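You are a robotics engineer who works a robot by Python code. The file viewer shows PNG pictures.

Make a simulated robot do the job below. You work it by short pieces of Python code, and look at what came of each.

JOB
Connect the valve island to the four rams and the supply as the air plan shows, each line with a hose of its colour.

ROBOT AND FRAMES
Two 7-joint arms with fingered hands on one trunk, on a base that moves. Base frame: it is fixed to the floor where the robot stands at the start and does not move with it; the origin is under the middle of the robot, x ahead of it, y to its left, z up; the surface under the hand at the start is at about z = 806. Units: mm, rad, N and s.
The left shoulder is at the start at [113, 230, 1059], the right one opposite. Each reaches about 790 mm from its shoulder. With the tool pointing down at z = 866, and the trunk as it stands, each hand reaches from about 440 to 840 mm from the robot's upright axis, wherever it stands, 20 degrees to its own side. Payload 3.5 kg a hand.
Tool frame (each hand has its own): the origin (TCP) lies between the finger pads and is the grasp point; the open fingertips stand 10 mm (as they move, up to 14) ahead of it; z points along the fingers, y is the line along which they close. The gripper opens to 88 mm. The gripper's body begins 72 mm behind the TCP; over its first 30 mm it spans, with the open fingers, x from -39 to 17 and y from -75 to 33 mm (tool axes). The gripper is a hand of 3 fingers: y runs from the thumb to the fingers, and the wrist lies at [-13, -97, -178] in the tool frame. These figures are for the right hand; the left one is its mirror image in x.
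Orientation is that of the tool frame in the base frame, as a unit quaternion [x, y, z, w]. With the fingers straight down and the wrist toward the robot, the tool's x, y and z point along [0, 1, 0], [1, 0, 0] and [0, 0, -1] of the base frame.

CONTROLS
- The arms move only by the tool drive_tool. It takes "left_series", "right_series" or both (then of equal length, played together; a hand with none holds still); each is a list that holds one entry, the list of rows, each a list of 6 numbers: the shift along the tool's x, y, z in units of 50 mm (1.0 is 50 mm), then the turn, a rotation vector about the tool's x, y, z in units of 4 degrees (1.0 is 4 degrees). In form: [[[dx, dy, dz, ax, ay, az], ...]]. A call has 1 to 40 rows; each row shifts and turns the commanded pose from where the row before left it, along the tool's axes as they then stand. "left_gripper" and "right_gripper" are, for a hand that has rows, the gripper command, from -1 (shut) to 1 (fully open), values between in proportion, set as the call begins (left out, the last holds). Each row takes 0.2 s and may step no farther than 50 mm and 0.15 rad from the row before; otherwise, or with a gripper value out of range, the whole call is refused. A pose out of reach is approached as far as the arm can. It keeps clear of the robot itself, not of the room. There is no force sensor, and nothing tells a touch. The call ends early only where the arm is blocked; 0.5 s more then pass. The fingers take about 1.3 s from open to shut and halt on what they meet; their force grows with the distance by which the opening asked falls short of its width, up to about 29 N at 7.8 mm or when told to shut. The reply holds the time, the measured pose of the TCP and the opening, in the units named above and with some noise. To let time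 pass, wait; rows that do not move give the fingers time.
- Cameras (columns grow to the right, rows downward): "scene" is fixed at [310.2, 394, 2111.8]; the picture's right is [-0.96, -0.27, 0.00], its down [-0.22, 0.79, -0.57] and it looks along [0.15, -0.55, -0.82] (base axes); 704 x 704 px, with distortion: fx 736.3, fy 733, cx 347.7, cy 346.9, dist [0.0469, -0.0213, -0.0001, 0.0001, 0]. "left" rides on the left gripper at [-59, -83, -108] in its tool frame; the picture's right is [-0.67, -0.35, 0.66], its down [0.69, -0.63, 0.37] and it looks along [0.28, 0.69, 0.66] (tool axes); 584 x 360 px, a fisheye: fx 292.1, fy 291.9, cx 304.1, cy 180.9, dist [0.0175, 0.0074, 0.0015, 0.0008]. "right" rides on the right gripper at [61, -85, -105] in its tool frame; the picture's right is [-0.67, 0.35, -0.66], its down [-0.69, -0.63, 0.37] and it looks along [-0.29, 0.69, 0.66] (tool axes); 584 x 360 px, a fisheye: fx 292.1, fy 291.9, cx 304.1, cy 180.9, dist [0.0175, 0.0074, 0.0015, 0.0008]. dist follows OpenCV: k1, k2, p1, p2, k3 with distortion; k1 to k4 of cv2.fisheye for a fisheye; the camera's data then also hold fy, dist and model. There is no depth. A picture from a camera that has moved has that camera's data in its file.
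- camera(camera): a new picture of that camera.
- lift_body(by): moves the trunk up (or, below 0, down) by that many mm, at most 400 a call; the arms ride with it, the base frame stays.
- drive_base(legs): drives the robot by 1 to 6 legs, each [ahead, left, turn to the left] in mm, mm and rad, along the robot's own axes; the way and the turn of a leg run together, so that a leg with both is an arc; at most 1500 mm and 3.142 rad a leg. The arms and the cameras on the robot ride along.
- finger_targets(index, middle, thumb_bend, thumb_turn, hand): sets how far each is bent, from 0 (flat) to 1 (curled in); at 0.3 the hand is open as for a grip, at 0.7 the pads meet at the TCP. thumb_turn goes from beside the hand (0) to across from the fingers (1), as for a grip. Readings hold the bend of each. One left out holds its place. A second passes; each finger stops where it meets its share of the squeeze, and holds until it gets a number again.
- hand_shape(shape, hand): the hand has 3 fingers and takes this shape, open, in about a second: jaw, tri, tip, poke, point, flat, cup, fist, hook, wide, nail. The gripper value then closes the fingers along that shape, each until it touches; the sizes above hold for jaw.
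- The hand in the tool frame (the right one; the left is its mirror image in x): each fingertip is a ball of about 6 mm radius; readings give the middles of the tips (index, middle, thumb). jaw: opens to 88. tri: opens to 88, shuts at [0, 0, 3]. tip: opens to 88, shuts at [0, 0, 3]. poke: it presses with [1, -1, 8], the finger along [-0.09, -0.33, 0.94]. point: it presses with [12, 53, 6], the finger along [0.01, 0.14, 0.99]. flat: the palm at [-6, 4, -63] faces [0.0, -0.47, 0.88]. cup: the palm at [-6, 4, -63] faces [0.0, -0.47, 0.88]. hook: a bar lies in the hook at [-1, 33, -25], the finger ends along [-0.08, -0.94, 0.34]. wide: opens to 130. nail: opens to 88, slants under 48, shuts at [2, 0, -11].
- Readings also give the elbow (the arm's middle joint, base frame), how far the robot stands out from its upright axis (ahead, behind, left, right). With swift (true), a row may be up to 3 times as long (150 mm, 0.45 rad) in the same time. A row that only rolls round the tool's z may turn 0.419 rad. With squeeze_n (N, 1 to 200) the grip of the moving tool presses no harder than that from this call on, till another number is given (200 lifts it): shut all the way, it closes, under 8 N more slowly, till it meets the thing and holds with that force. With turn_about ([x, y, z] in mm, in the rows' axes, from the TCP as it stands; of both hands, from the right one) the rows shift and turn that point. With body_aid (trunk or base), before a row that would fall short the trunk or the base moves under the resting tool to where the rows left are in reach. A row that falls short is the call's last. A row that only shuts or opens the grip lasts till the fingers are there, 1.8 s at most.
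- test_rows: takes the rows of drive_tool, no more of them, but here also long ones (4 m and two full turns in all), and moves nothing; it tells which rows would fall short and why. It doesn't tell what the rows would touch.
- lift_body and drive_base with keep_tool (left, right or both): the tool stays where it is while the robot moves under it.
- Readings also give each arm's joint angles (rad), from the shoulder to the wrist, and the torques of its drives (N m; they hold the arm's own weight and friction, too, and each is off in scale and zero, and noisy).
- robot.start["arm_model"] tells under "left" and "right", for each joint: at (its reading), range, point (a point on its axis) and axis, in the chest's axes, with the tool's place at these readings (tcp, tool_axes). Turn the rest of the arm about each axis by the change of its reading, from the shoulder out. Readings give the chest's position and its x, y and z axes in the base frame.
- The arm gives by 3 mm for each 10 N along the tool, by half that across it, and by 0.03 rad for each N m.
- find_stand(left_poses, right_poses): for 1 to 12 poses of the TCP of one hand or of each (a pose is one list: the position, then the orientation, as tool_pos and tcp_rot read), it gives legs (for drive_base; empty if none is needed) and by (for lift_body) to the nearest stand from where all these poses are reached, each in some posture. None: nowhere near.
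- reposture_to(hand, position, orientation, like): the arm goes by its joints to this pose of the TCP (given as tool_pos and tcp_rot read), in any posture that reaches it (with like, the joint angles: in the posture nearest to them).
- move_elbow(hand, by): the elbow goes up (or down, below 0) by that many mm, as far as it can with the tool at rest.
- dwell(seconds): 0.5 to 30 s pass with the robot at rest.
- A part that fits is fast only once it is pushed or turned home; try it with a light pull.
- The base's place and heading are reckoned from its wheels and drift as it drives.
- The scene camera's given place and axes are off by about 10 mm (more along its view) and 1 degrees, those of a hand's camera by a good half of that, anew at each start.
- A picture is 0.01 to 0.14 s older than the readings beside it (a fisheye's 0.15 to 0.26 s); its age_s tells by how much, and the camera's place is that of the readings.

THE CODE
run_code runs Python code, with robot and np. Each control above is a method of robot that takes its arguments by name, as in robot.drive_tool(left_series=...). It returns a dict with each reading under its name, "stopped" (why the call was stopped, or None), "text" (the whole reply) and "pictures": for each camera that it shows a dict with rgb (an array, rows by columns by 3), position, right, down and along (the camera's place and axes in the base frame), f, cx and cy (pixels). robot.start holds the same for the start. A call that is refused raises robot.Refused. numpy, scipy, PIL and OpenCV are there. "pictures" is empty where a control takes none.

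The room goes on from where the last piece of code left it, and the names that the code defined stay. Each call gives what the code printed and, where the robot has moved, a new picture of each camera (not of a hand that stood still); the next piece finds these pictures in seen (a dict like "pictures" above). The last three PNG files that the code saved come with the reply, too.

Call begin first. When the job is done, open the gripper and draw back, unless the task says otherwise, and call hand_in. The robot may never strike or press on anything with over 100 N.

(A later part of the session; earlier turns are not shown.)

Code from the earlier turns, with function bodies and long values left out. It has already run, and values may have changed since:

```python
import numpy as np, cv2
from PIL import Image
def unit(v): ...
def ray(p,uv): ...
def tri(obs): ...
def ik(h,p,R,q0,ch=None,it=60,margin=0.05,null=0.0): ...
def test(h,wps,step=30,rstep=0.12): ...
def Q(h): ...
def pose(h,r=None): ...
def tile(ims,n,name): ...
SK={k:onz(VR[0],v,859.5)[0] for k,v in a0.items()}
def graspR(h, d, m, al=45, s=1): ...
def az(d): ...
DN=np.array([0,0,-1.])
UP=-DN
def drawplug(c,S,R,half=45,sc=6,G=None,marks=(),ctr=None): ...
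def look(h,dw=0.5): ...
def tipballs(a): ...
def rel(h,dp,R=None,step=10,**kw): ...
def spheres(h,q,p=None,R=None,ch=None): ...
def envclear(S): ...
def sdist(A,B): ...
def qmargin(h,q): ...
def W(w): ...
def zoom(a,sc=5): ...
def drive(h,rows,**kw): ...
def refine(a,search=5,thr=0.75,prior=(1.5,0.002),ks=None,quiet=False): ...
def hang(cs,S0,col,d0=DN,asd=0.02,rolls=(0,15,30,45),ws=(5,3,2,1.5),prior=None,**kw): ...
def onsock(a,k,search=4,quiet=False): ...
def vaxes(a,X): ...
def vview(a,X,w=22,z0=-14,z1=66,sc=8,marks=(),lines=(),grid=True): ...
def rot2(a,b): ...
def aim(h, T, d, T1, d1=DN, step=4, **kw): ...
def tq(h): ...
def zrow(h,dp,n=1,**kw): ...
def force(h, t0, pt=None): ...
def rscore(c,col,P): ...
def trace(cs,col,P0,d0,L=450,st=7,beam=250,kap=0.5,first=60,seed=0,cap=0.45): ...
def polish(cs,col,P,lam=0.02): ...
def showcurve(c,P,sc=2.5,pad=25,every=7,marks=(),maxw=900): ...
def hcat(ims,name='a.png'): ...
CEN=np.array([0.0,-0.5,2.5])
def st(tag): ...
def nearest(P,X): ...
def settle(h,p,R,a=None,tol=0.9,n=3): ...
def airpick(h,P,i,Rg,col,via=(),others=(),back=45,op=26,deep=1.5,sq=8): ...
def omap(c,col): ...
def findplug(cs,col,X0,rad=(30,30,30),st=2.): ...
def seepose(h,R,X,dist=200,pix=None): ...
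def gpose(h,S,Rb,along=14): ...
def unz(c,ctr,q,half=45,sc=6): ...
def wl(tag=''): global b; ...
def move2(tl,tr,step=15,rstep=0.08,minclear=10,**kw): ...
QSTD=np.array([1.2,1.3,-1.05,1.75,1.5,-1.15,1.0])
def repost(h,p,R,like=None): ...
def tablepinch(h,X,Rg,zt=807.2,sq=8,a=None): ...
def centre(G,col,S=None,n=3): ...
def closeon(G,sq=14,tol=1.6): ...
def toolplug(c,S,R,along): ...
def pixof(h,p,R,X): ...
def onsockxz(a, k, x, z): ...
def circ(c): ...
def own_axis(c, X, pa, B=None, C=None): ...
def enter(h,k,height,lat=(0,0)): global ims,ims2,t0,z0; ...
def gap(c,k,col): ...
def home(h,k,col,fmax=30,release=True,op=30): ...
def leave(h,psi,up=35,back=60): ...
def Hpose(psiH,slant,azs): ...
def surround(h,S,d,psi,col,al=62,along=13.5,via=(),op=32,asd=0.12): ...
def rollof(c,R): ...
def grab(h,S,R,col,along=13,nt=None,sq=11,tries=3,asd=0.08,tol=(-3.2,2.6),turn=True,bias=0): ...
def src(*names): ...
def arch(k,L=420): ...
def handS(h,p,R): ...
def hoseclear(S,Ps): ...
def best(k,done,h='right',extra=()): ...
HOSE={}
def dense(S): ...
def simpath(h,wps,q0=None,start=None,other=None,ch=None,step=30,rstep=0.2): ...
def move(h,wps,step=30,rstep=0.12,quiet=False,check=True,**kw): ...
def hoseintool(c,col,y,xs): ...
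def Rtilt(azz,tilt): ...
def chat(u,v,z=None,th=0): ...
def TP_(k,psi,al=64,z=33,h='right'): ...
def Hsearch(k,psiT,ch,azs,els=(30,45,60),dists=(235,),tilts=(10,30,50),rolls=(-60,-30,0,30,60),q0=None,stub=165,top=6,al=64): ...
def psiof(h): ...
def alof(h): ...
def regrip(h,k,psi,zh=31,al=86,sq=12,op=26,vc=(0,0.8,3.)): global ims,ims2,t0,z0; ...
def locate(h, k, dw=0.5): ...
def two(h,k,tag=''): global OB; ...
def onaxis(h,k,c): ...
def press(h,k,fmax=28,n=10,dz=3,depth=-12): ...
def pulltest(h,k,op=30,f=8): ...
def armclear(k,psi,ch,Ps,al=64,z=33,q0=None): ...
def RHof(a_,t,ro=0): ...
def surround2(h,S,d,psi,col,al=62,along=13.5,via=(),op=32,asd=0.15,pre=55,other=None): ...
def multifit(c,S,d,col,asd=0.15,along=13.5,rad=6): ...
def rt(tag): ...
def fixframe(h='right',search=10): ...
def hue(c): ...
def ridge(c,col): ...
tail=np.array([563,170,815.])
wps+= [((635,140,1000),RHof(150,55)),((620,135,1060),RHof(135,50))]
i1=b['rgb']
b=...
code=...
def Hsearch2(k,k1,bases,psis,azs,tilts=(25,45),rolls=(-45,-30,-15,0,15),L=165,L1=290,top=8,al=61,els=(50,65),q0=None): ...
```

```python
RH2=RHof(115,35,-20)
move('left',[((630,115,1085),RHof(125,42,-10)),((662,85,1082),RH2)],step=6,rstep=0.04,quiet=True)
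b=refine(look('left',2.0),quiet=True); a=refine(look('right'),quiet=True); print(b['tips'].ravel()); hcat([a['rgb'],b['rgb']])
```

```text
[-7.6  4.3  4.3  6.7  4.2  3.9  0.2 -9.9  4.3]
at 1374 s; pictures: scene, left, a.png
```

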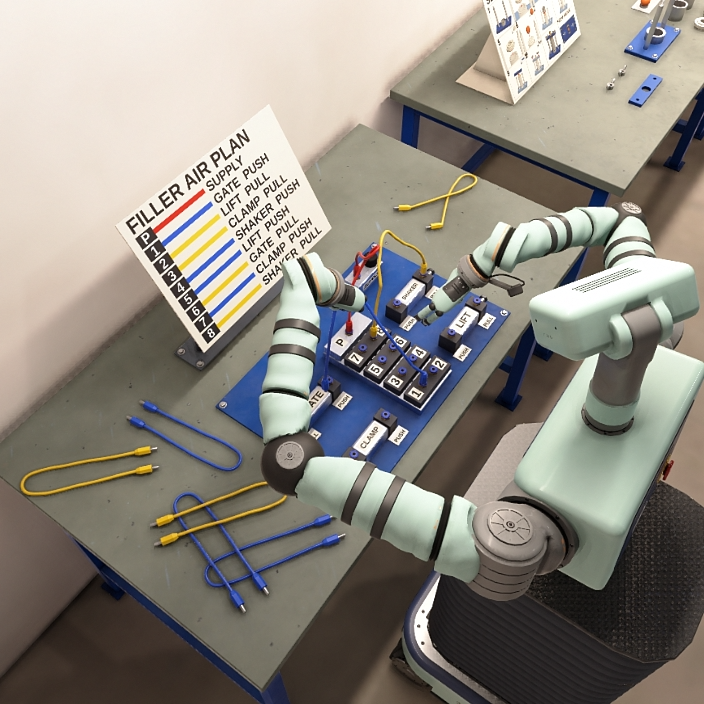

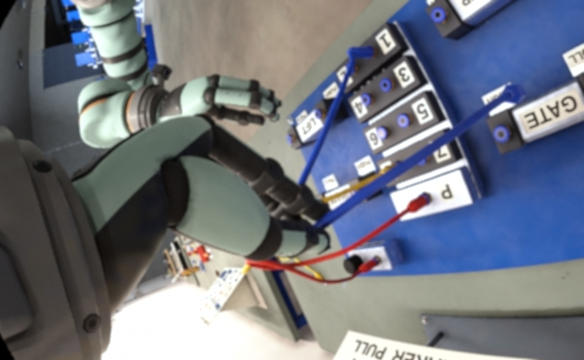

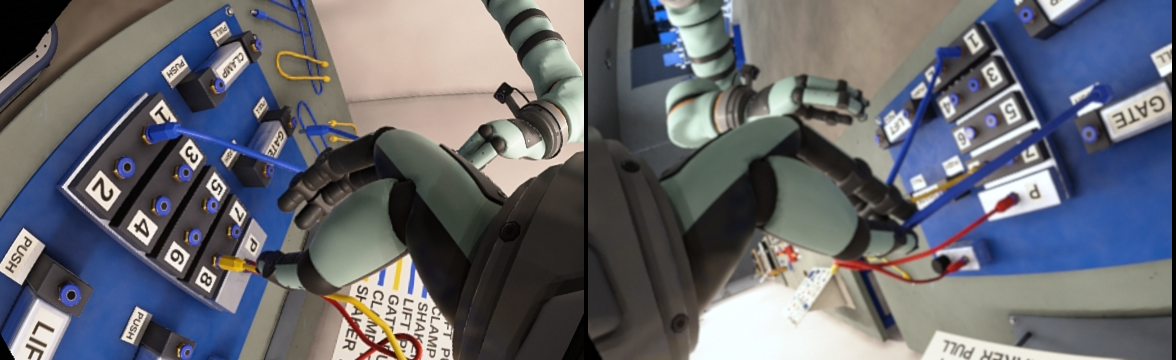

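```python
X,e=tri([(a,np.array([317,130.])),(b,np.array([513,94.]))]); print(X,e)
p=b['fp']; t1=SK['1']+[0,0,30]; tt=np.linspace(0,1,14)[:,None]; limb=t1+(p-t1)*tt+4*tt*(1-tt)*np.array([0,-15,15.]); HOSE['w']=limb
Rb=graspR('right',DN,az(-60),61,1); pb=X-Rb@CEN
for al,u,z in ((62,540,1020),(75,540,1020),(75,560,1050),(62,570,1060)):
    wps=[((u,-40,z),graspR('right',DN,az(-20),al,1)),((u,100,z),graspR('right',DN,az(-45),al,1)),((u+10,190,z-50),Rb),(pb-55*az(-60),Rb),(pb,Rb)]
    print(al,u,z,simpath('right',wps),test('right',wps)[:100])
```

```text
[641.   161.28 924.39] [ 0.05  0.25  0.03 -0.14]
62 540 1020 {'err': 0.43, 'margin': 0.03, 'env': 72.27, 'other': 27.27, 'hose': 23.63, 'q': array([ 1.67,  0.41, -1.53,  1.68,  1.28, -1.75,  1.61])} every row is in reach
right fingertips at the last pose, as now bent (base frame): [[572.0, -329.0, 
75 540 1020 {'err': 0.0, 'margin': 0.14, 'env': 72.27, 'other': 27.16, 'hose': 23.82, 'q': array([ 1.67,  0.41, -1.53,  1.68,  1.28, -1.75,  1.61])} every row is in reach
right fingertips at the last pose, as now bent (base frame): [[572.0, -329.0, 
75 560 1050 {'err': 0.0, 'margin': 0.18, 'env': 72.27, 'other': 10.74, 'hose': 28.0, 'q': array([ 1.69,  0.41, -1.55,  1.68,  1.28, -1.73,  1.62])} every row is in reach
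right fingertips at the last pose, as now bent (base frame): [[572.0, -329.0, 
62 570 1060 {'err': 0.0, 'margin': 0.12, 'env': 72.27, 'other': 10.44, 'hose': 27.67, 'q': array([ 1.69,  0.41, -1.55,  1.68,  1.28, -1.73,  1.62])} every row is in reach
right fingertips at the last pose, as now bent (base frame): [[571.0, -329.0,
at 1374 s; pictures: scene
```

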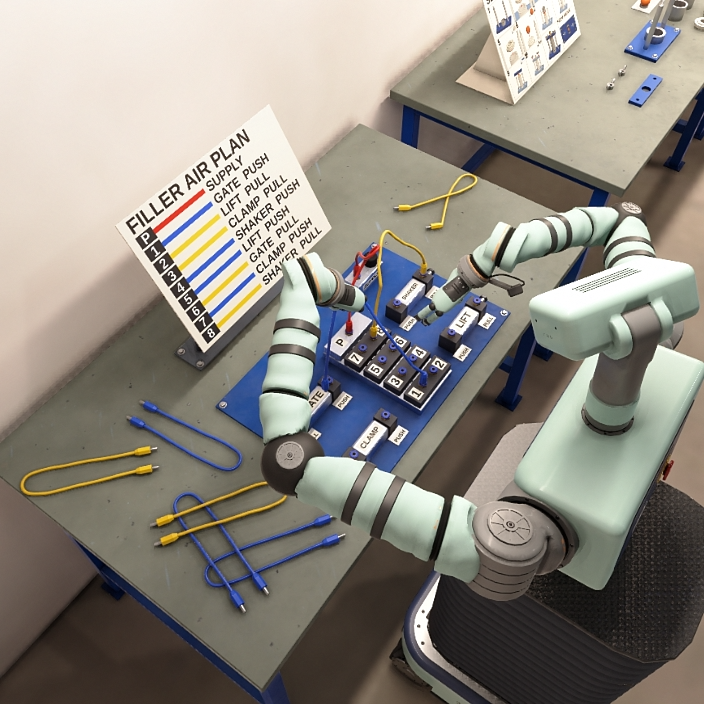

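```python
al,u,z=75,535,1020
via=[((u,-40,z),graspR('right',DN,az(-20),al,1)),((u,100,z),graspR('right',DN,az(-45),al,1)),((u+15,190,z-55),Rb)]
S,R=surround2('right',X+[0,0,-14],DN,-58,'b',al=61,via=via,asd=0.1)
```

```text
plug [639.63 163.49 912.07] [-0.03  0.01 -1.  ] n,y,along [-1.17  1.47 -1.1 ] d tool [ 0.51 -0.03  0.86] rms 0.18 [99] roll 24 [84, 23, 65, 84, 84]
at 1381 s; pictures: scene, right, a.png
```

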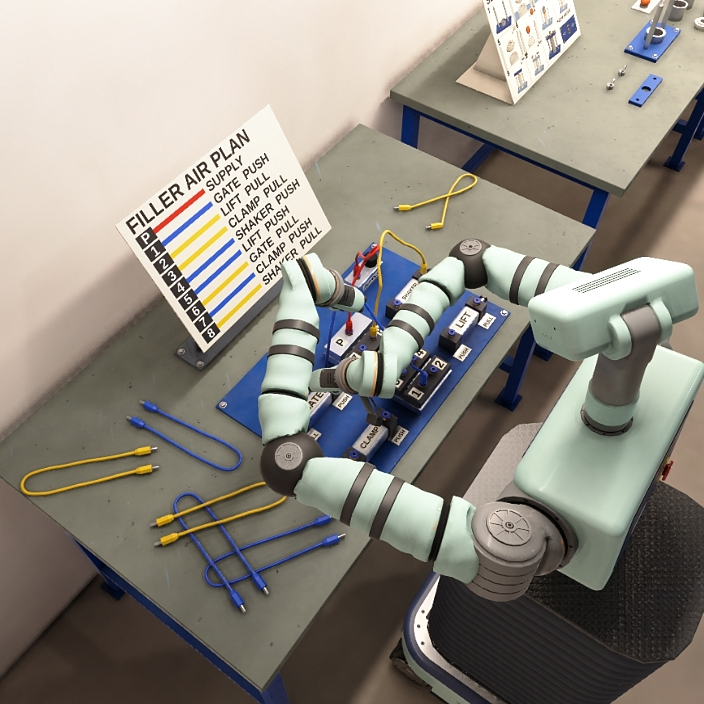

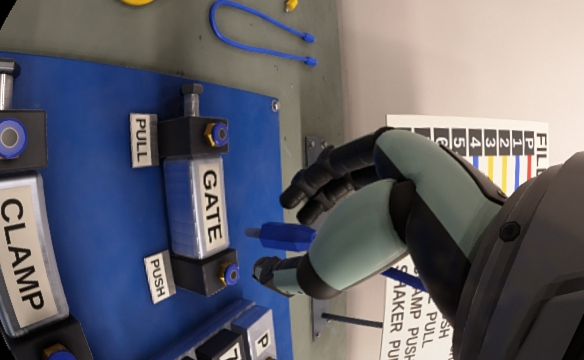

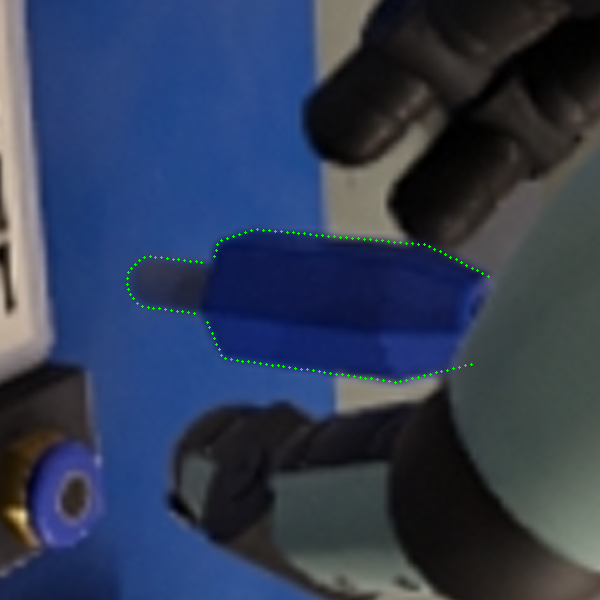

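```python
c=grab('right',S,R,'b',nt=0.6,asd=0.05)
Image.open('a.png').save('b.png')
k='Gs'; pT,RT=TP_(k,psiof('right'),alof('right'),27+16); dv=pT-pose('right')[0]; print(dv,psiof('right'))
move2((pose('left')[0]+dv*[1,0.6,1.3],None),(pT,None),step=5)
a=locate('right',k,1.0); b=locate('left',k); print(a['tips'].ravel(),b['position']-SK[k])
hcat([vview(a,SK[k],z1=70),vview(b,SK[k],z1=70)])
```

```text
n,y,along [-1.42  1.68 -0.35] rms 0.20 [99] d [ 0.51 -0.03  0.86] roll 25
 n,y,along [-0.73 -0.15  0.49] rms 0.16 [100] d [ 0.51 -0.03  0.86] roll 25
 n,y,along [ 1.97 -0.15 -1.03] rms 0.17 [101] d [ 0.51 -0.03  0.86] roll 25
 n,y,along [-0.42  0.31  0.84] rms 0.17 [100] d [ 0.52 -0.03  0.85] roll 26
 n,y,along [ 1.99 -0.71 -0.35] rms 0.18 [102] d [ 0.52 -0.04  0.85] roll 25
 n,y,along [ 0.25 -0.76  0.12] rms 0.16 [101] d [ 0.52 -0.04  0.85] roll 26
closed [  6.7   5.6   3.2  -7.6   8.2   3.4   0.9 -12.8   1.5] diff -2.6
firm [  7.4   4.9   3.4  -7.1   7.5   2.4   0.3 -11.3   1.5]
[ 26.44 -49.42 -21.9 ] -58.14260894729333
move2 clear 34 51 [ 2.49 -0.69  0.66] [-0.41 -1.62 -0.2 ]
[  7.1   6.    2.5  -6.9   7.2   2.3  -0.5 -11.9   2.1] [ 14.18  72.36 269.84]
at 1397 s; pictures: scene, right, left, b.png, a.png
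```

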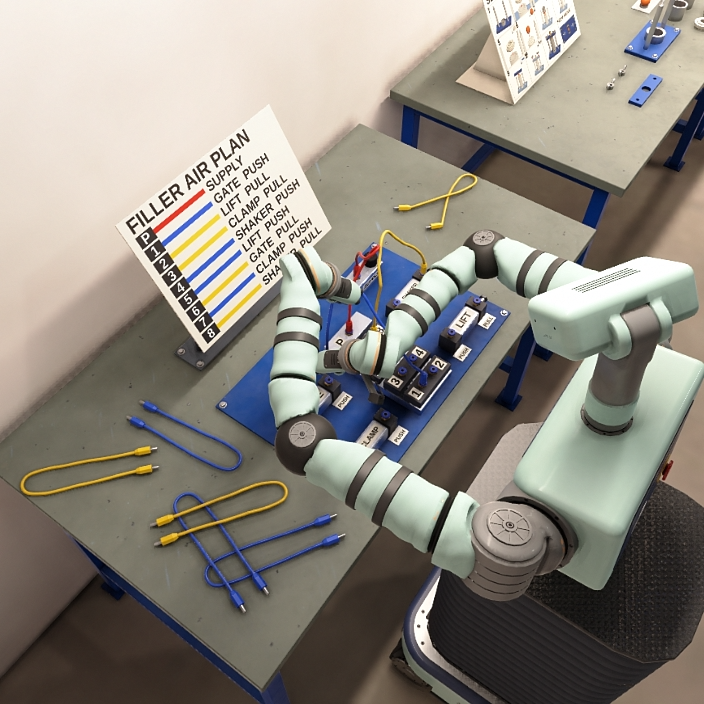

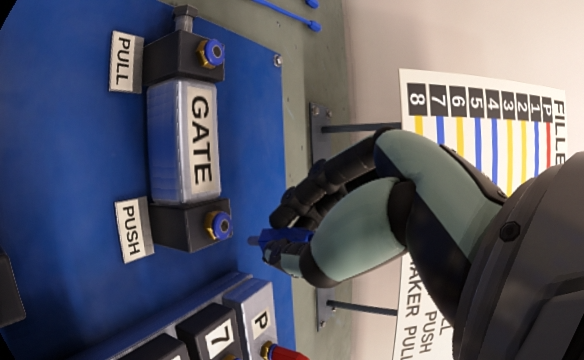

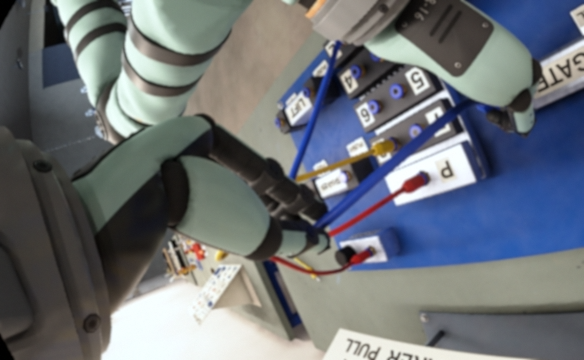

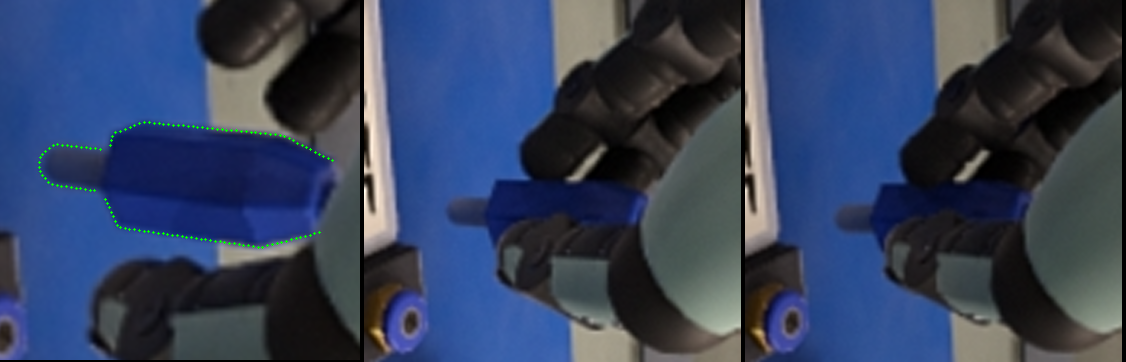

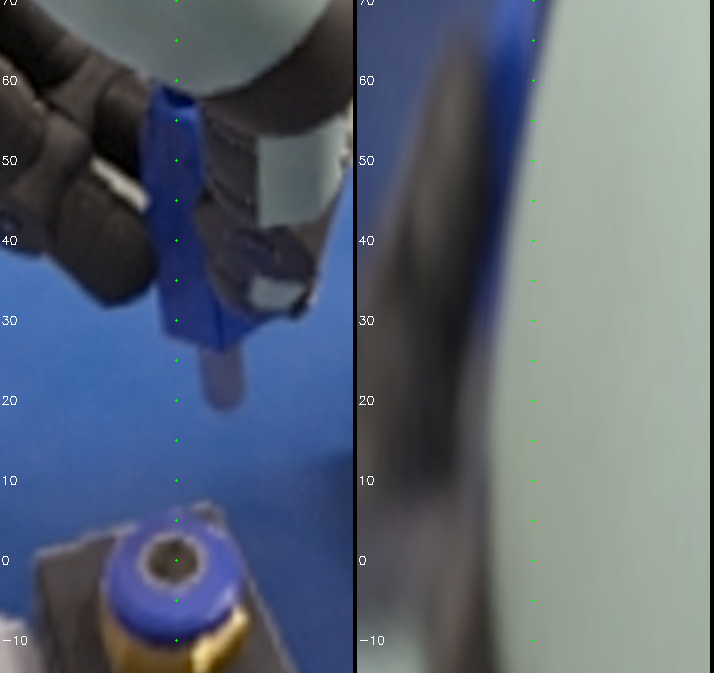

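```python
src('circ')
a=onsock(a,k); T,d=own_axis(a,SK[k],(6.2,21.3,1.5,60.2))
print(circ(a))
hcat([vview(a,SK[k],z1=70,z0=10,sc=12,w=18,lines=[[T-t*d for t in np.arange(0,44,2.)]])])
```

```text
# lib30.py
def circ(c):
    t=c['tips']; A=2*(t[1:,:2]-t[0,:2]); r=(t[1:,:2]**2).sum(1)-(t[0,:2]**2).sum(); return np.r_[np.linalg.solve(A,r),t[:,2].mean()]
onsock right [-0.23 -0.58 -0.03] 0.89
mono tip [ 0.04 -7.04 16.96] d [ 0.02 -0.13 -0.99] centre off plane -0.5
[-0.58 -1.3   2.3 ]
at 1397 s; pictures: a.png
```

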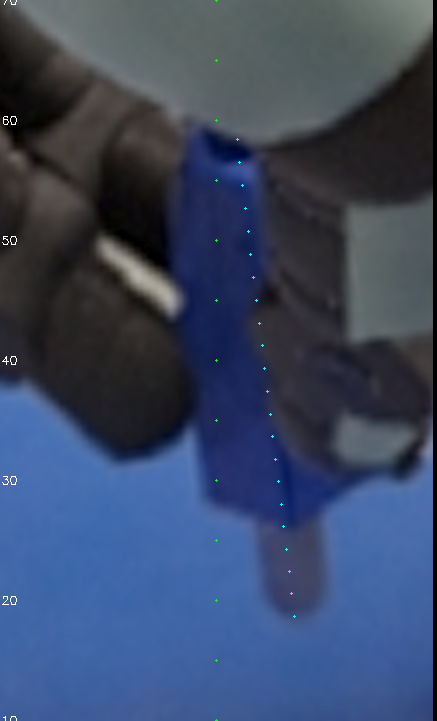

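```python
code='''
def mono(a,k,pa,bias=2.0):
    T,d=own_axis(a,SK[k],pa); return T-bias*unit(T-a['position']),d
def view(h,k,dw=0.8):
    return onsock(locate(h,k,dw),k,quiet=True)
def aimat(h,k,a,T,d,height=6,**kw):
    off=a['fp']-pose(h)[0]; return aim(h,T-off,d,SK[k]+[0,0,height]-off,**kw)
'''
open('lib47.py','w').write(code); exec(code)
T,d=mono(a,k,(6.2,21.3,1.5,60.2)); aimat('right',k,a,T,d,6)
a=view('right',k); print(a['tips'].ravel(),psiof('right'),alof('right')); hcat([vview(a,SK[k],z1=56,sc=10,w=18)])
```

```text
mono tip [ 0.04 -7.04 16.96] d [ 0.02 -0.13 -0.99] centre off plane -0.5
[  6.4   4.9   1.1  -6.9   7.2   2.3  -1.  -11.5   2.7] -58.00750618215656 68.07327459193964
at 1399 s; pictures: scene, right, a.png
```

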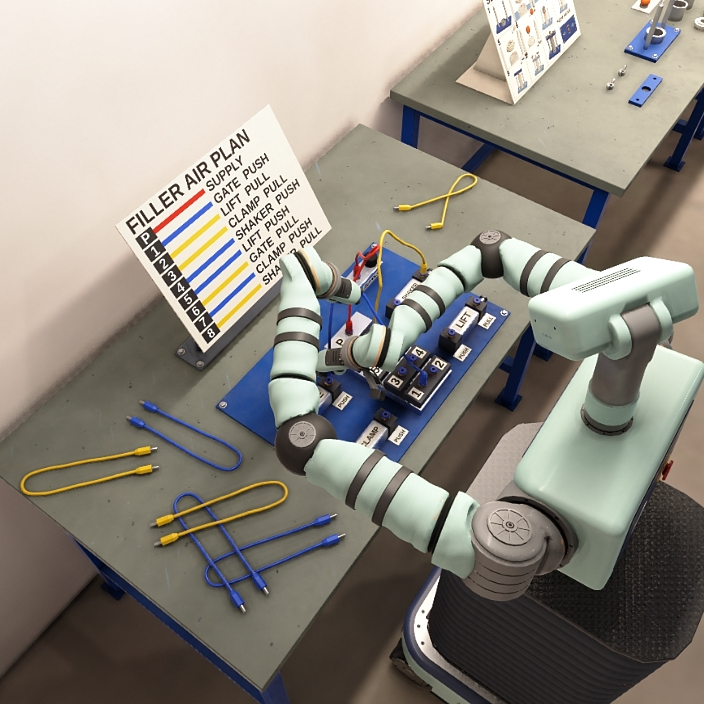

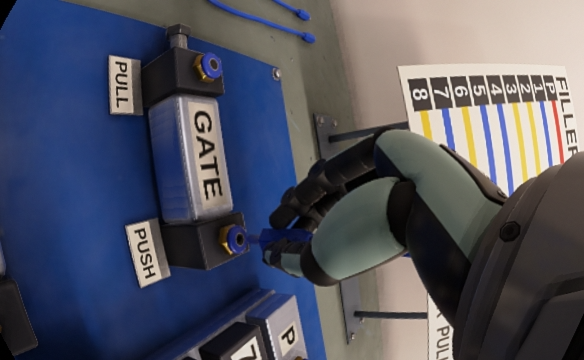

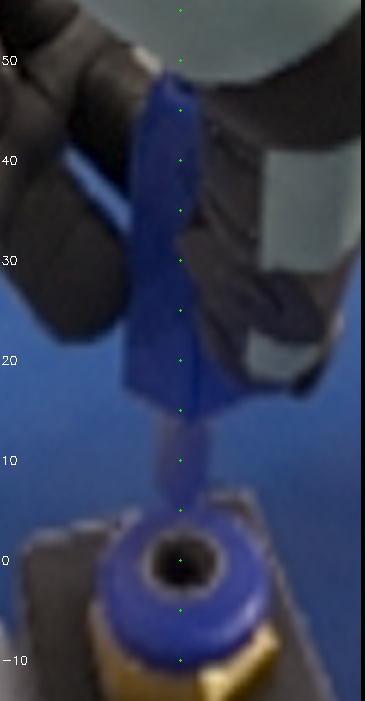

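```python
OB=None; h='right'; ims=[]; ims2=[]; t0=tq(h); z0=pose(h)[0]
zrow(h,[0,0,-5.5],3); c,F=two(h,k,'mouth')
if F[2]<2.5:
    zrow(h,[0,0,-3],2); c,F=two(h,k,'in 3')
    if F[2]<3.5:
        zrow(h,[0,0,-3.5],2); c,F=two(h,k,'in 6')
        if F[2]<5: zrow(h,[0,0,-3.5],2); c,F=two(h,k,'in 9')
tile(ims,len(ims),'a.png')
```

```text
mouth dp [ 1.29  2.29 -6.8 ] F [-0.3 -1.1  4.4] [  6.6   5.2   3.4  -6.9   7.2   2.3  -0.9 -12.2   1.6]
at 1401 s; pictures: scene, right, a.png
```

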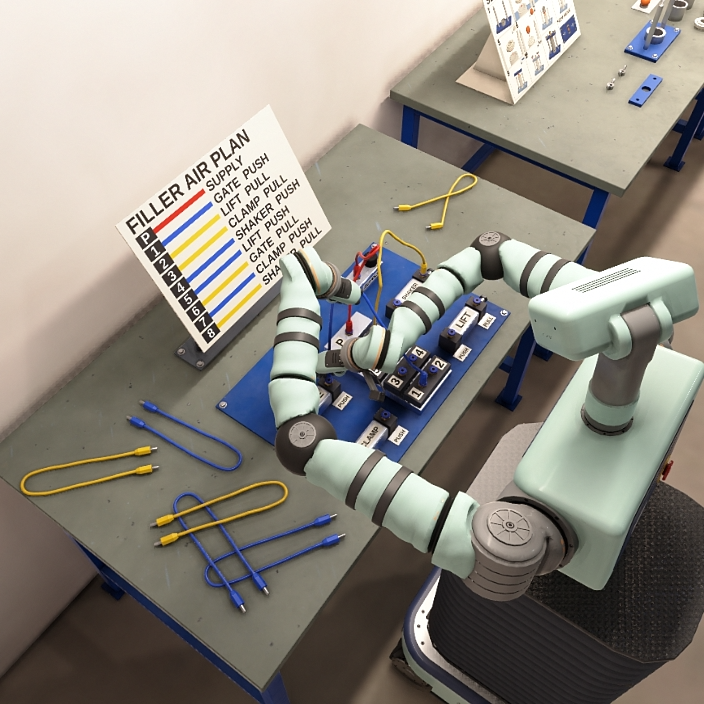

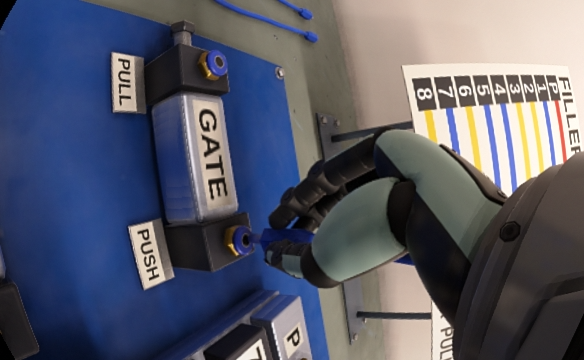

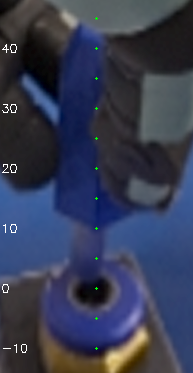

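```python
c=onsock(c,k); i0=vview(c,SK[k],z1=26,z0=-12,w=12,sc=14); e,v=vaxes(c,SK[k]); print(e,v,c['position']-SK[k])
zrow(h,[0,0,3.5],1); zrow(h,-2.3*v+0.8*e,1)
c=view(h,k); i1=vview(c,SK[k],z1=26,z0=-12,w=12,sc=14); print(pose(h)[0]-z0,force(h,t0))
zrow(h,[0,0,-3.5],2); c=view(h,k); F=force(h,t0); i2=vview(c,SK[k],z1=26,z0=-12,w=12,sc=14); print(pose(h)[0]-z0,F)
hcat([i0,i1,i2])
```

```text
onsock right [ 0.13 -0.59  0.34] 0.78
[-0.28 -0.96 -0.  ] [ 0.96 -0.28  0.  ] [-125.44   36.68  111.66]
[-1.75  2.13 -2.6 ] [-0.18 -0.33  0.74]
[-1.38  1.41 -6.2 ] [ 0.29 -0.59  2.26]
at 1407 s; pictures: scene, a.png
```

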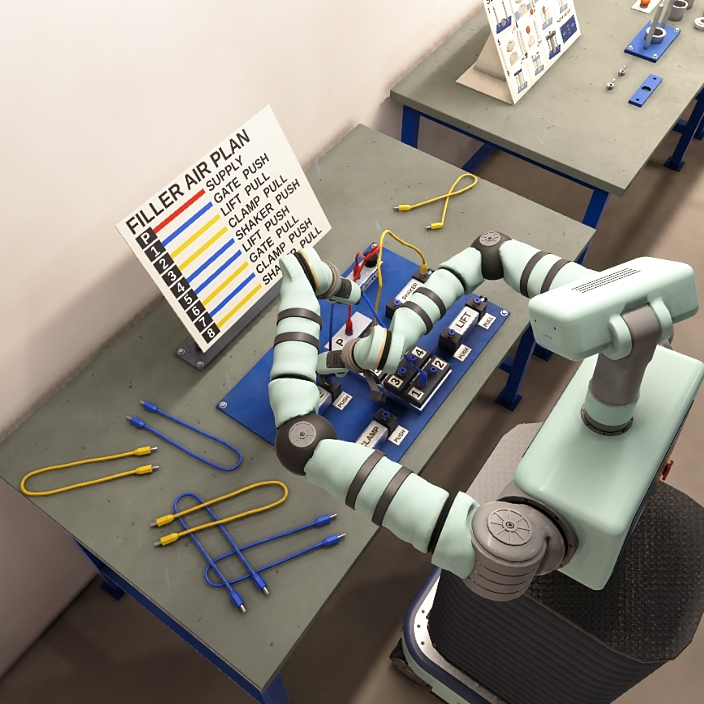

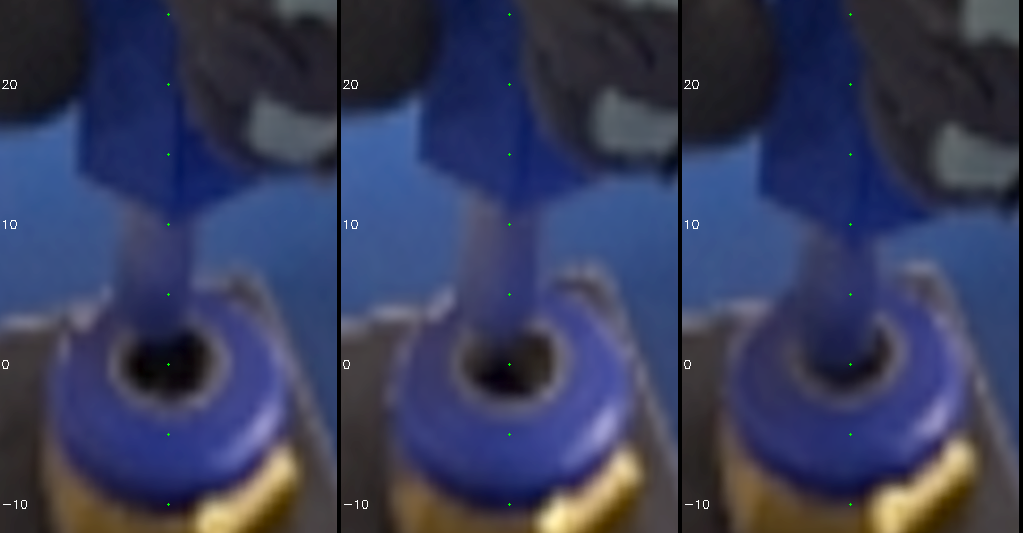

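```python
zrow(h,1.3*e-0.6*v,1); zrow(h,[0,0,-2.5],2); c=view(h,k); F=force(h,t0); i0=vview(c,SK[k],z1=26,z0=-12,w=12,sc=14); print(pose(h)[0]-z0,F); L_=[i0]
if F[2]<4:
    zrow(h,[0,0,-3.5],2); c=locate(h,k); F=force(h,t0); L_.append(vview(c,SK[k],z1=26,z0=-12,w=12,sc=14)); print(pose(h)[0]-z0,F)
    if F[2]<5:
        zrow(h,[0,0,-3.5],2); c=locate(h,k); F=force(h,t0); L_.append(vview(c,SK[k],z1=26,z0=-12,w=12,sc=14)); print(pose(h)[0]-z0,F)
hcat(L_)
```

```text
[-1.87  0.16 -9.  ] [ 0.21 -1.16  3.84]
[-2.47  0.9  -9.7 ] [ 0.53 -1.94  7.19]
at 1411 s; pictures: scene, right, a.png
```

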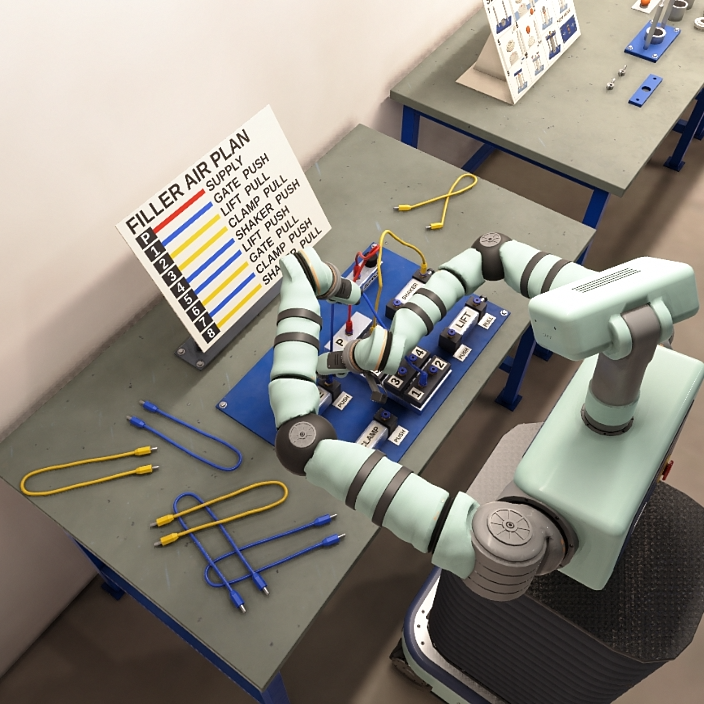

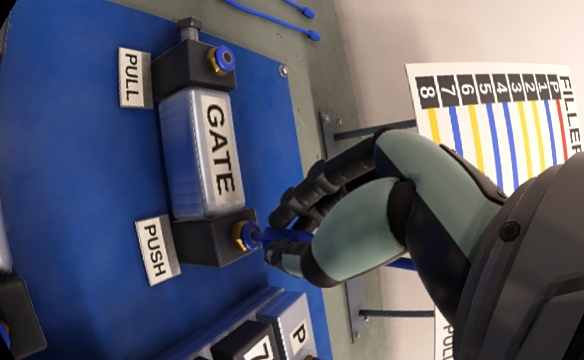

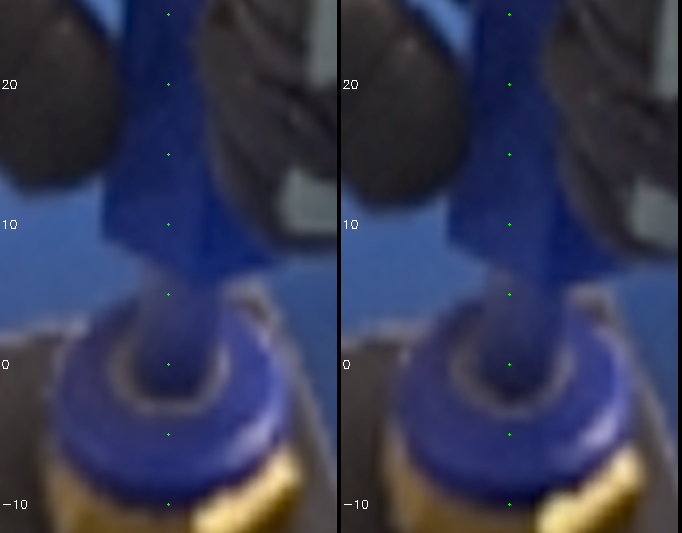

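```python
code='''
def upright(h,k,c,bias=1.6,depth=2,gain=1.0):
    # turn the hand about the pin in the mouth so that the grip centre stands over the axis
    C=c['fp']+c['fR']@circ(c); v=vaxes(c,SK[k])[1]; C=C-bias*v; T=SK[k]-[0,0,depth]; d=unit(T-C); print('grip off axis',(C-SK[k]).round(1),'lean %.1f'%np.degrees(np.arccos(-d[2])))
    off=c['fp']-pose(h)[0]; return aim(h,T-off,unit(gain*d+(1-gain)*DN),T-off,step=3)
'''
open('lib48.py','w').write(code); exec(code)
zrow(h,[0,0,2.5],1); c=locate(h,k); print(force(h,t0),c['tips'].ravel()); i0=vview(c,SK[k],z1=48,z0=-12,w=14,sc=9)
upright(h,k,c); c=locate(h,k); print(force(h,t0),pose(h)[0]-z0,onaxis(h,k,c)); i1=vview(c,SK[k],z1=48,z0=-12,w=14,sc=9)
zrow(h,[0,0,-3.5],2); c=locate(h,k); print(force(h,t0),pose(h)[0]-z0); i2=vview(c,SK[k],z1=48,z0=-12,w=14,sc=9)
hcat([i0,i1,i2])
```

```text
[ 0.52 -1.92  4.31] [  6.6   5.2   3.4  -6.9   7.2   2.3   0.9 -11.7   1.2]
grip off axis [-3.7 -2.1 23.5] lean 9.6
[-0.35 -1.45  3.59] [ 1.68  2.65 -9.6 ] (array([-2.94,  0.04,  0.  ]), np.float64(22.965761851995012))
[-0.93 -2.16  5.61] [  0.77   2.52 -11.4 ]
at 1421 s; pictures: scene, right, a.png
```

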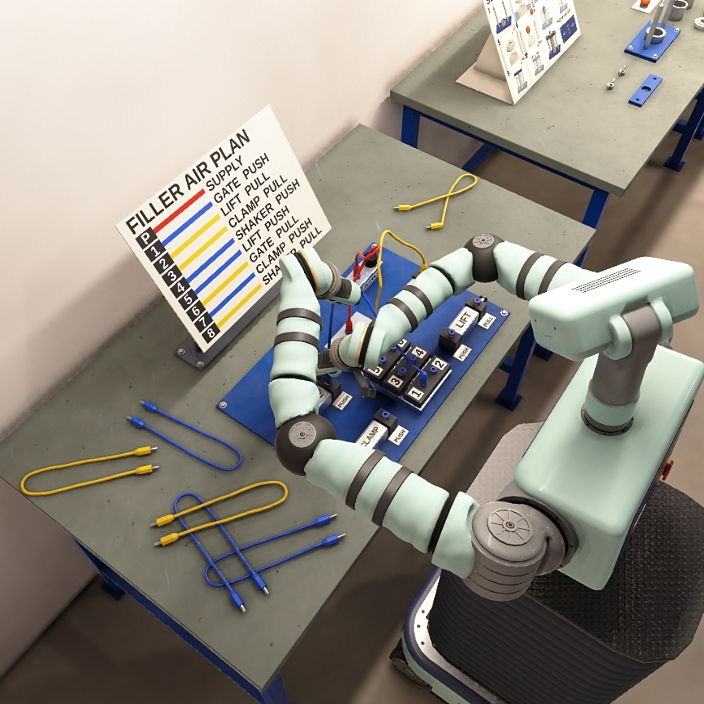

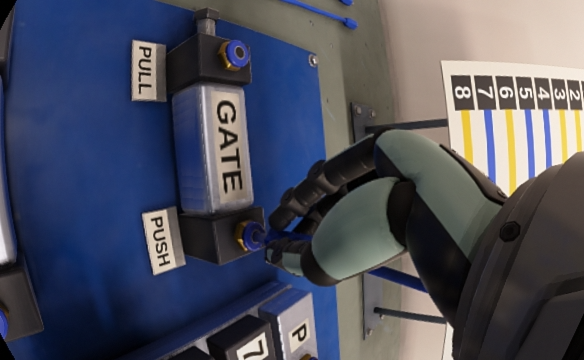

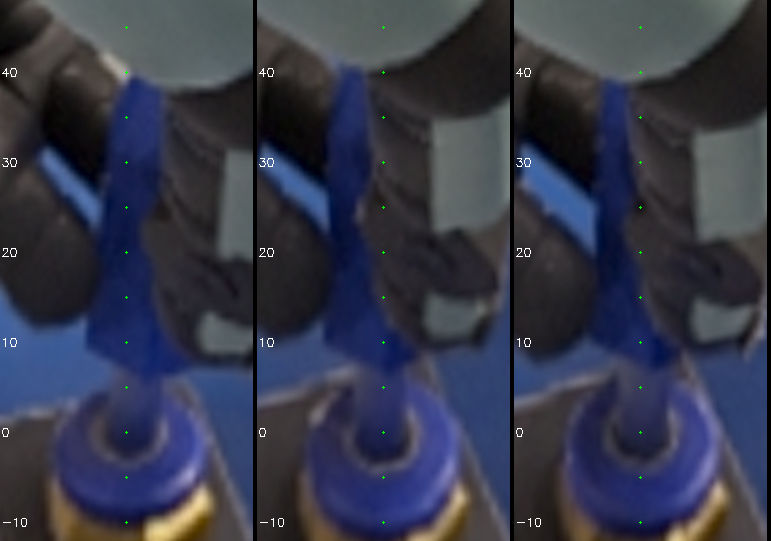

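```python
print(pose('left')[0]-SK[k]-[0,0,42])
rel('left',[-8,14,-22],step=5,quiet=True)
c=locate(h,k); print(force(h,t0),pose(h)[0]-z0,c['tips'].ravel(),onaxis(h,k,c),look('left')['tips'].ravel())
hcat([vview(c,SK[k],z1=52,z0=-12,w=16,sc=10),zoom(c,5)])
```

```text
[ 24.29 -60.73 151.98]
Traceback (most recent call last):
  File "code266", line 2, in <module>
    rel('left',[-8,14,-22],step=5,quiet=True)
    ~~~^^^^^^^^^^^^^^^^^^^^^^^^^^^^^^^^^^^^^^
Halt: sim: {'err': 0.0, 'margin': 0.94, 'env': 163.98, 'other': 1.9, 'hose': -9.64, 'q': array([ 1.6 ,  0.54, -1.1 ,  1.27, -1.65,  1.38,  0.93])}
at 1423 s; pictures: scene
```

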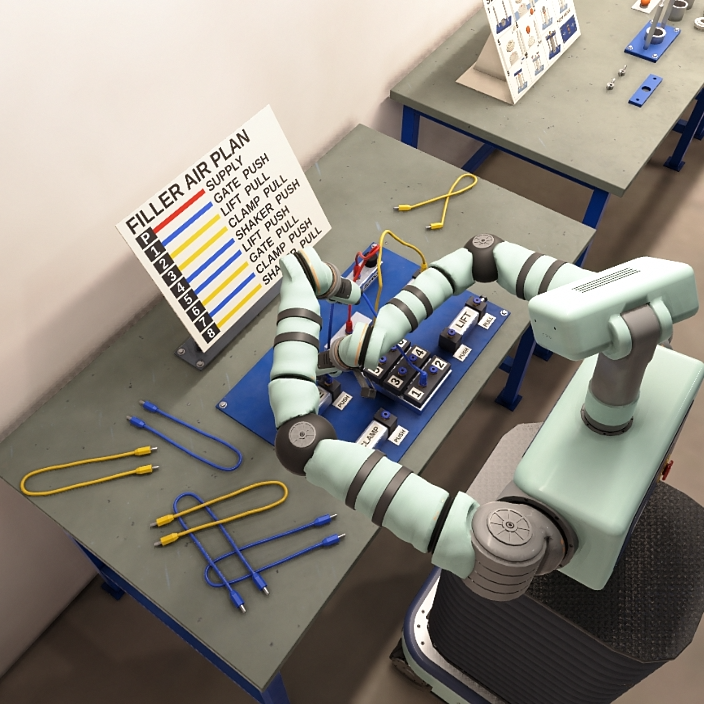

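```python
HOSE.pop('w',None)
p=pose('left')[0]
for dv in ([12,5,-25],[20,10,-25],[20,0,-30]): print(dv,simpath('left',[(p+dv,None)]),np.linalg.norm(p+dv-SK[k]-[0,0,42]),np.linalg.norm(p+dv-SK['1']-[0,0,30]))
rel('left',[18,10,-27],step=5,quiet=True)
c=locate(h,k); print(force(h,t0),pose(h)[0]-z0,c['tips'].ravel(),onaxis(h,k,c),look('left')['tips'].ravel())
hcat([vview(c,SK[k],z1=52,z0=-12,w=16,sc=10),zoom(c,5)])
```

```text
[12, 5, -25] {'err': 0.0, 'margin': 0.87, 'env': 150.11, 'other': 22.79, 'hose': 63.1, 'q': array([ 1.62,  0.47, -1.11,  1.12, -1.63,  1.4 ,  0.84])} 143.3388478683624 244.92087158598363
[20, 10, -25] {'err': 0.0, 'margin': 0.87, 'env': 142.11, 'other': 22.81, 'hose': 65.58, 'q': array([ 1.64,  0.47, -1.13,  1.07, -1.6 ,  1.4 ,  0.79])} 143.7304492598161 252.41915704356646
[20, 0, -30] {'err': 0.0, 'margin': 0.84, 'env': 142.11, 'other': 25.38, 'hose': 54.77, 'q': array([ 1.64,  0.44, -1.13,  1.04, -1.6 ,  1.39,  0.8 ])} 143.27663469956894 247.78612943393156
[0.01 1.45 2.7 ] [  2.01   2.34 -13.1 ] [  6.7   4.1   2.5  -6.1   7.7   2.9  -1.  -10.8   2.2] (array([-2.22, -0.24,  0.  ]), np.float64(19.82479686218562)) [-7.6  4.3  4.3  6.9  3.   4.5  0.2 -9.9  4.3]
at 1425 s; pictures: scene, left, a.png
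```

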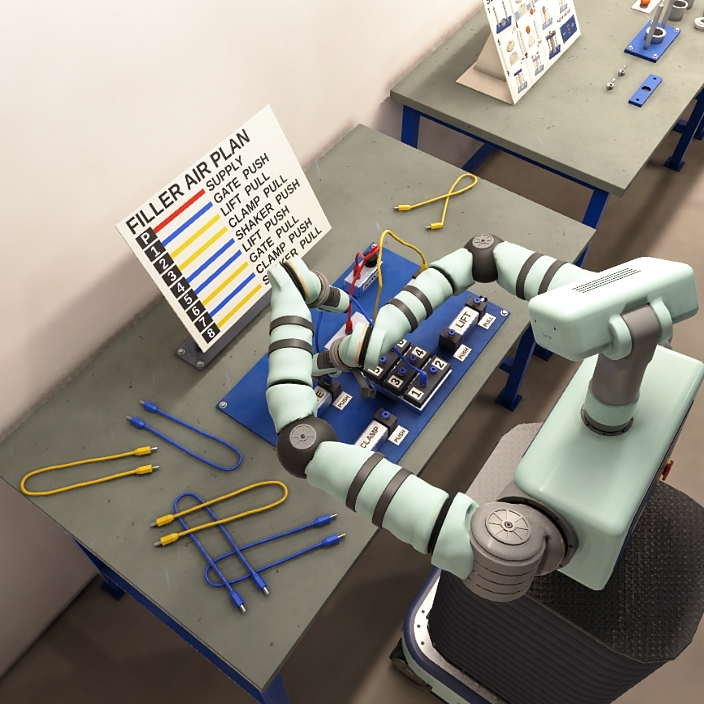

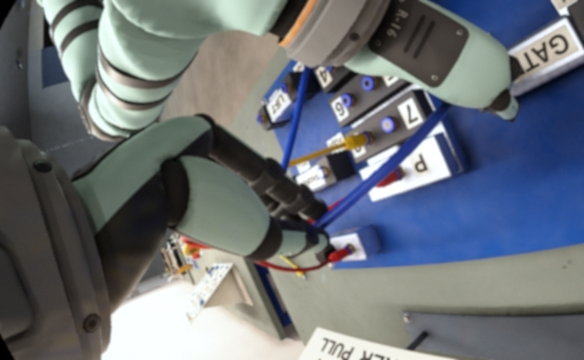

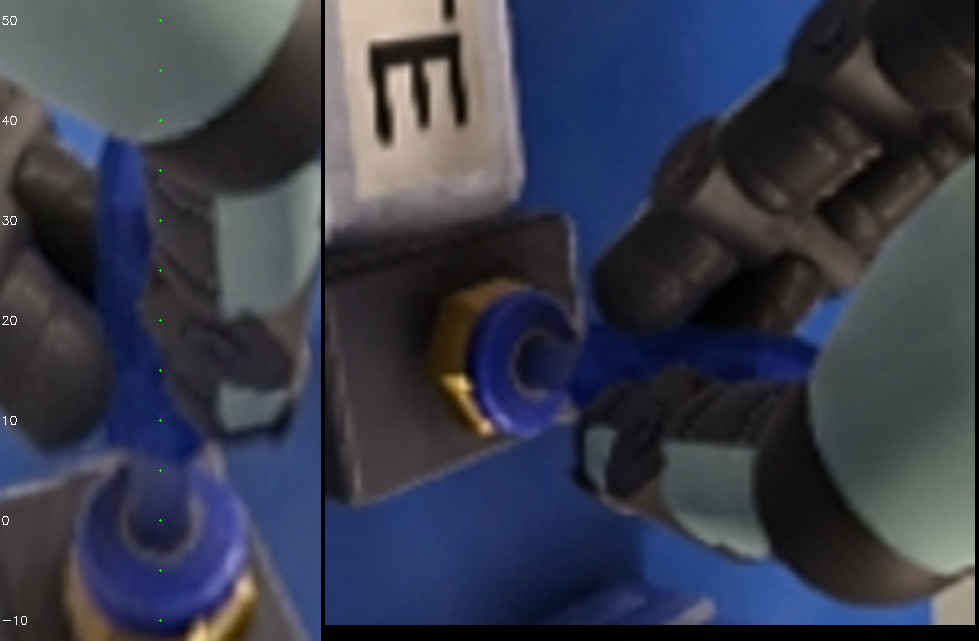

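```python
zrow(h,[0,0,14],4)
Rb=graspR('right',DN,az(-58),61,1)
move2(((680,75,1075),None),(np.array([652,150,918.])-Rb@CEN,Rb),step=5,rstep=0.04)
c=look(h); print(c['tips'].ravel()); i0=zoom(c,4)
drive(h,[[0]*6]*2,grip=W(36),squeeze_n=200); c=look(h,2.5); hcat([i0,zoom(c,4)])
```

```text
move2 clear 26 39 [-0.36  0.52 -1.3 ] [ 0.06 -1.82  0.71]
[ 6.8  4.9  2.5 -6.8  7.6  3.   0.4 -9.8  1.4]
at 1435 s; pictures: scene, right, left, a.png
```

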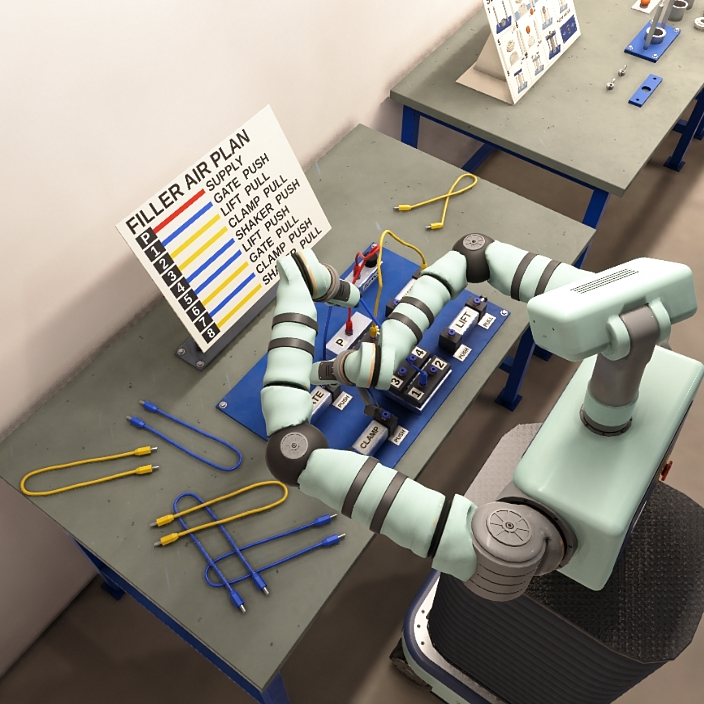

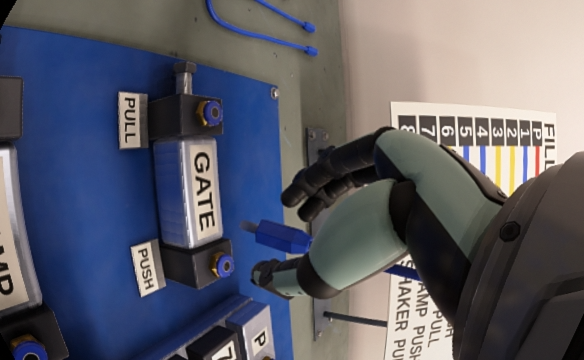

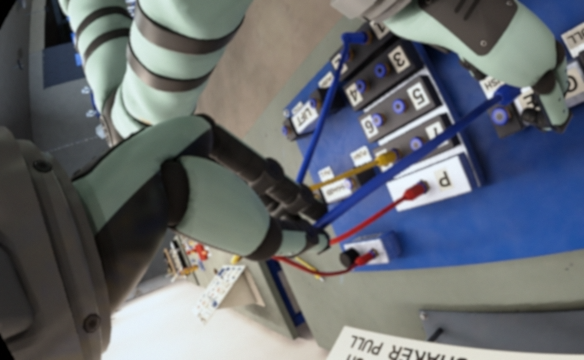

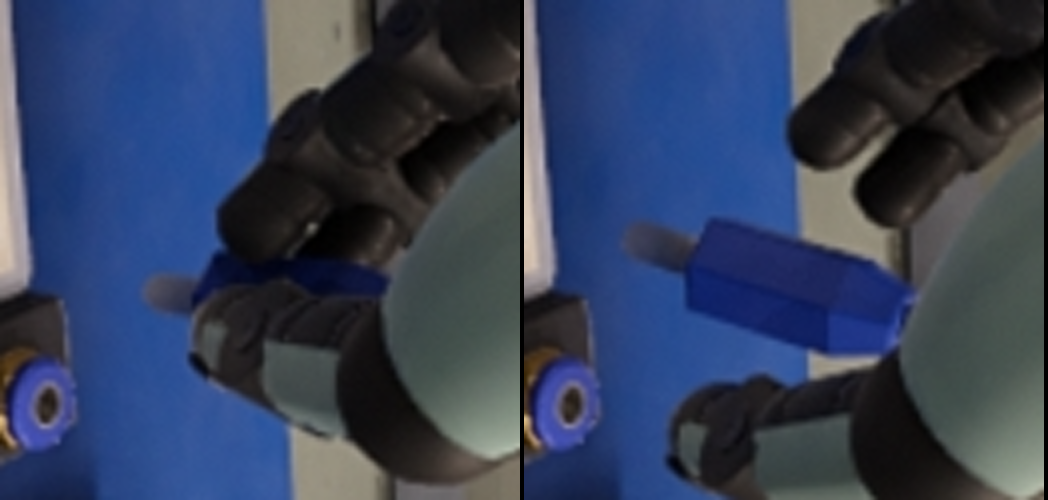

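```python
d0=unit(DN+0.35*az(110)); X0=c['fp']+c['fR']@CEN; r=ray(c,np.array([[258,232.]]))[0]; S0=c['position']+r*((X0+13*d0-c['position'])@r)
S,R=multifit(c,S0,d0,'b',asd=0.2,rad=2); b=look('left')
S2,R2,im=hang([c,b],S,'b',d0=R[:,2],asd=0.2,balls=tipballs(c))[:3]; print(S2,R2[:,2],im['rms'],im['n'])
hcat([drawplug(c,S,R,half=50,sc=6),drawplug(b,S,R,half=30,sc=10)])
```

```text
plug [651.56 151.83 905.21] [ 0.03  0.15 -0.99] n,y,along [ 0.82 -1.16  0.02] d tool [0.57 0.1  0.81] rms 0.19 [102] roll 5 [86, 31, 86, 86, 87]
[653.56 151.35 903.05] [-0.12  0.22 -0.97] 0.269115114126414 [101, 43]
at 1435 s; pictures: scene, a.png
```

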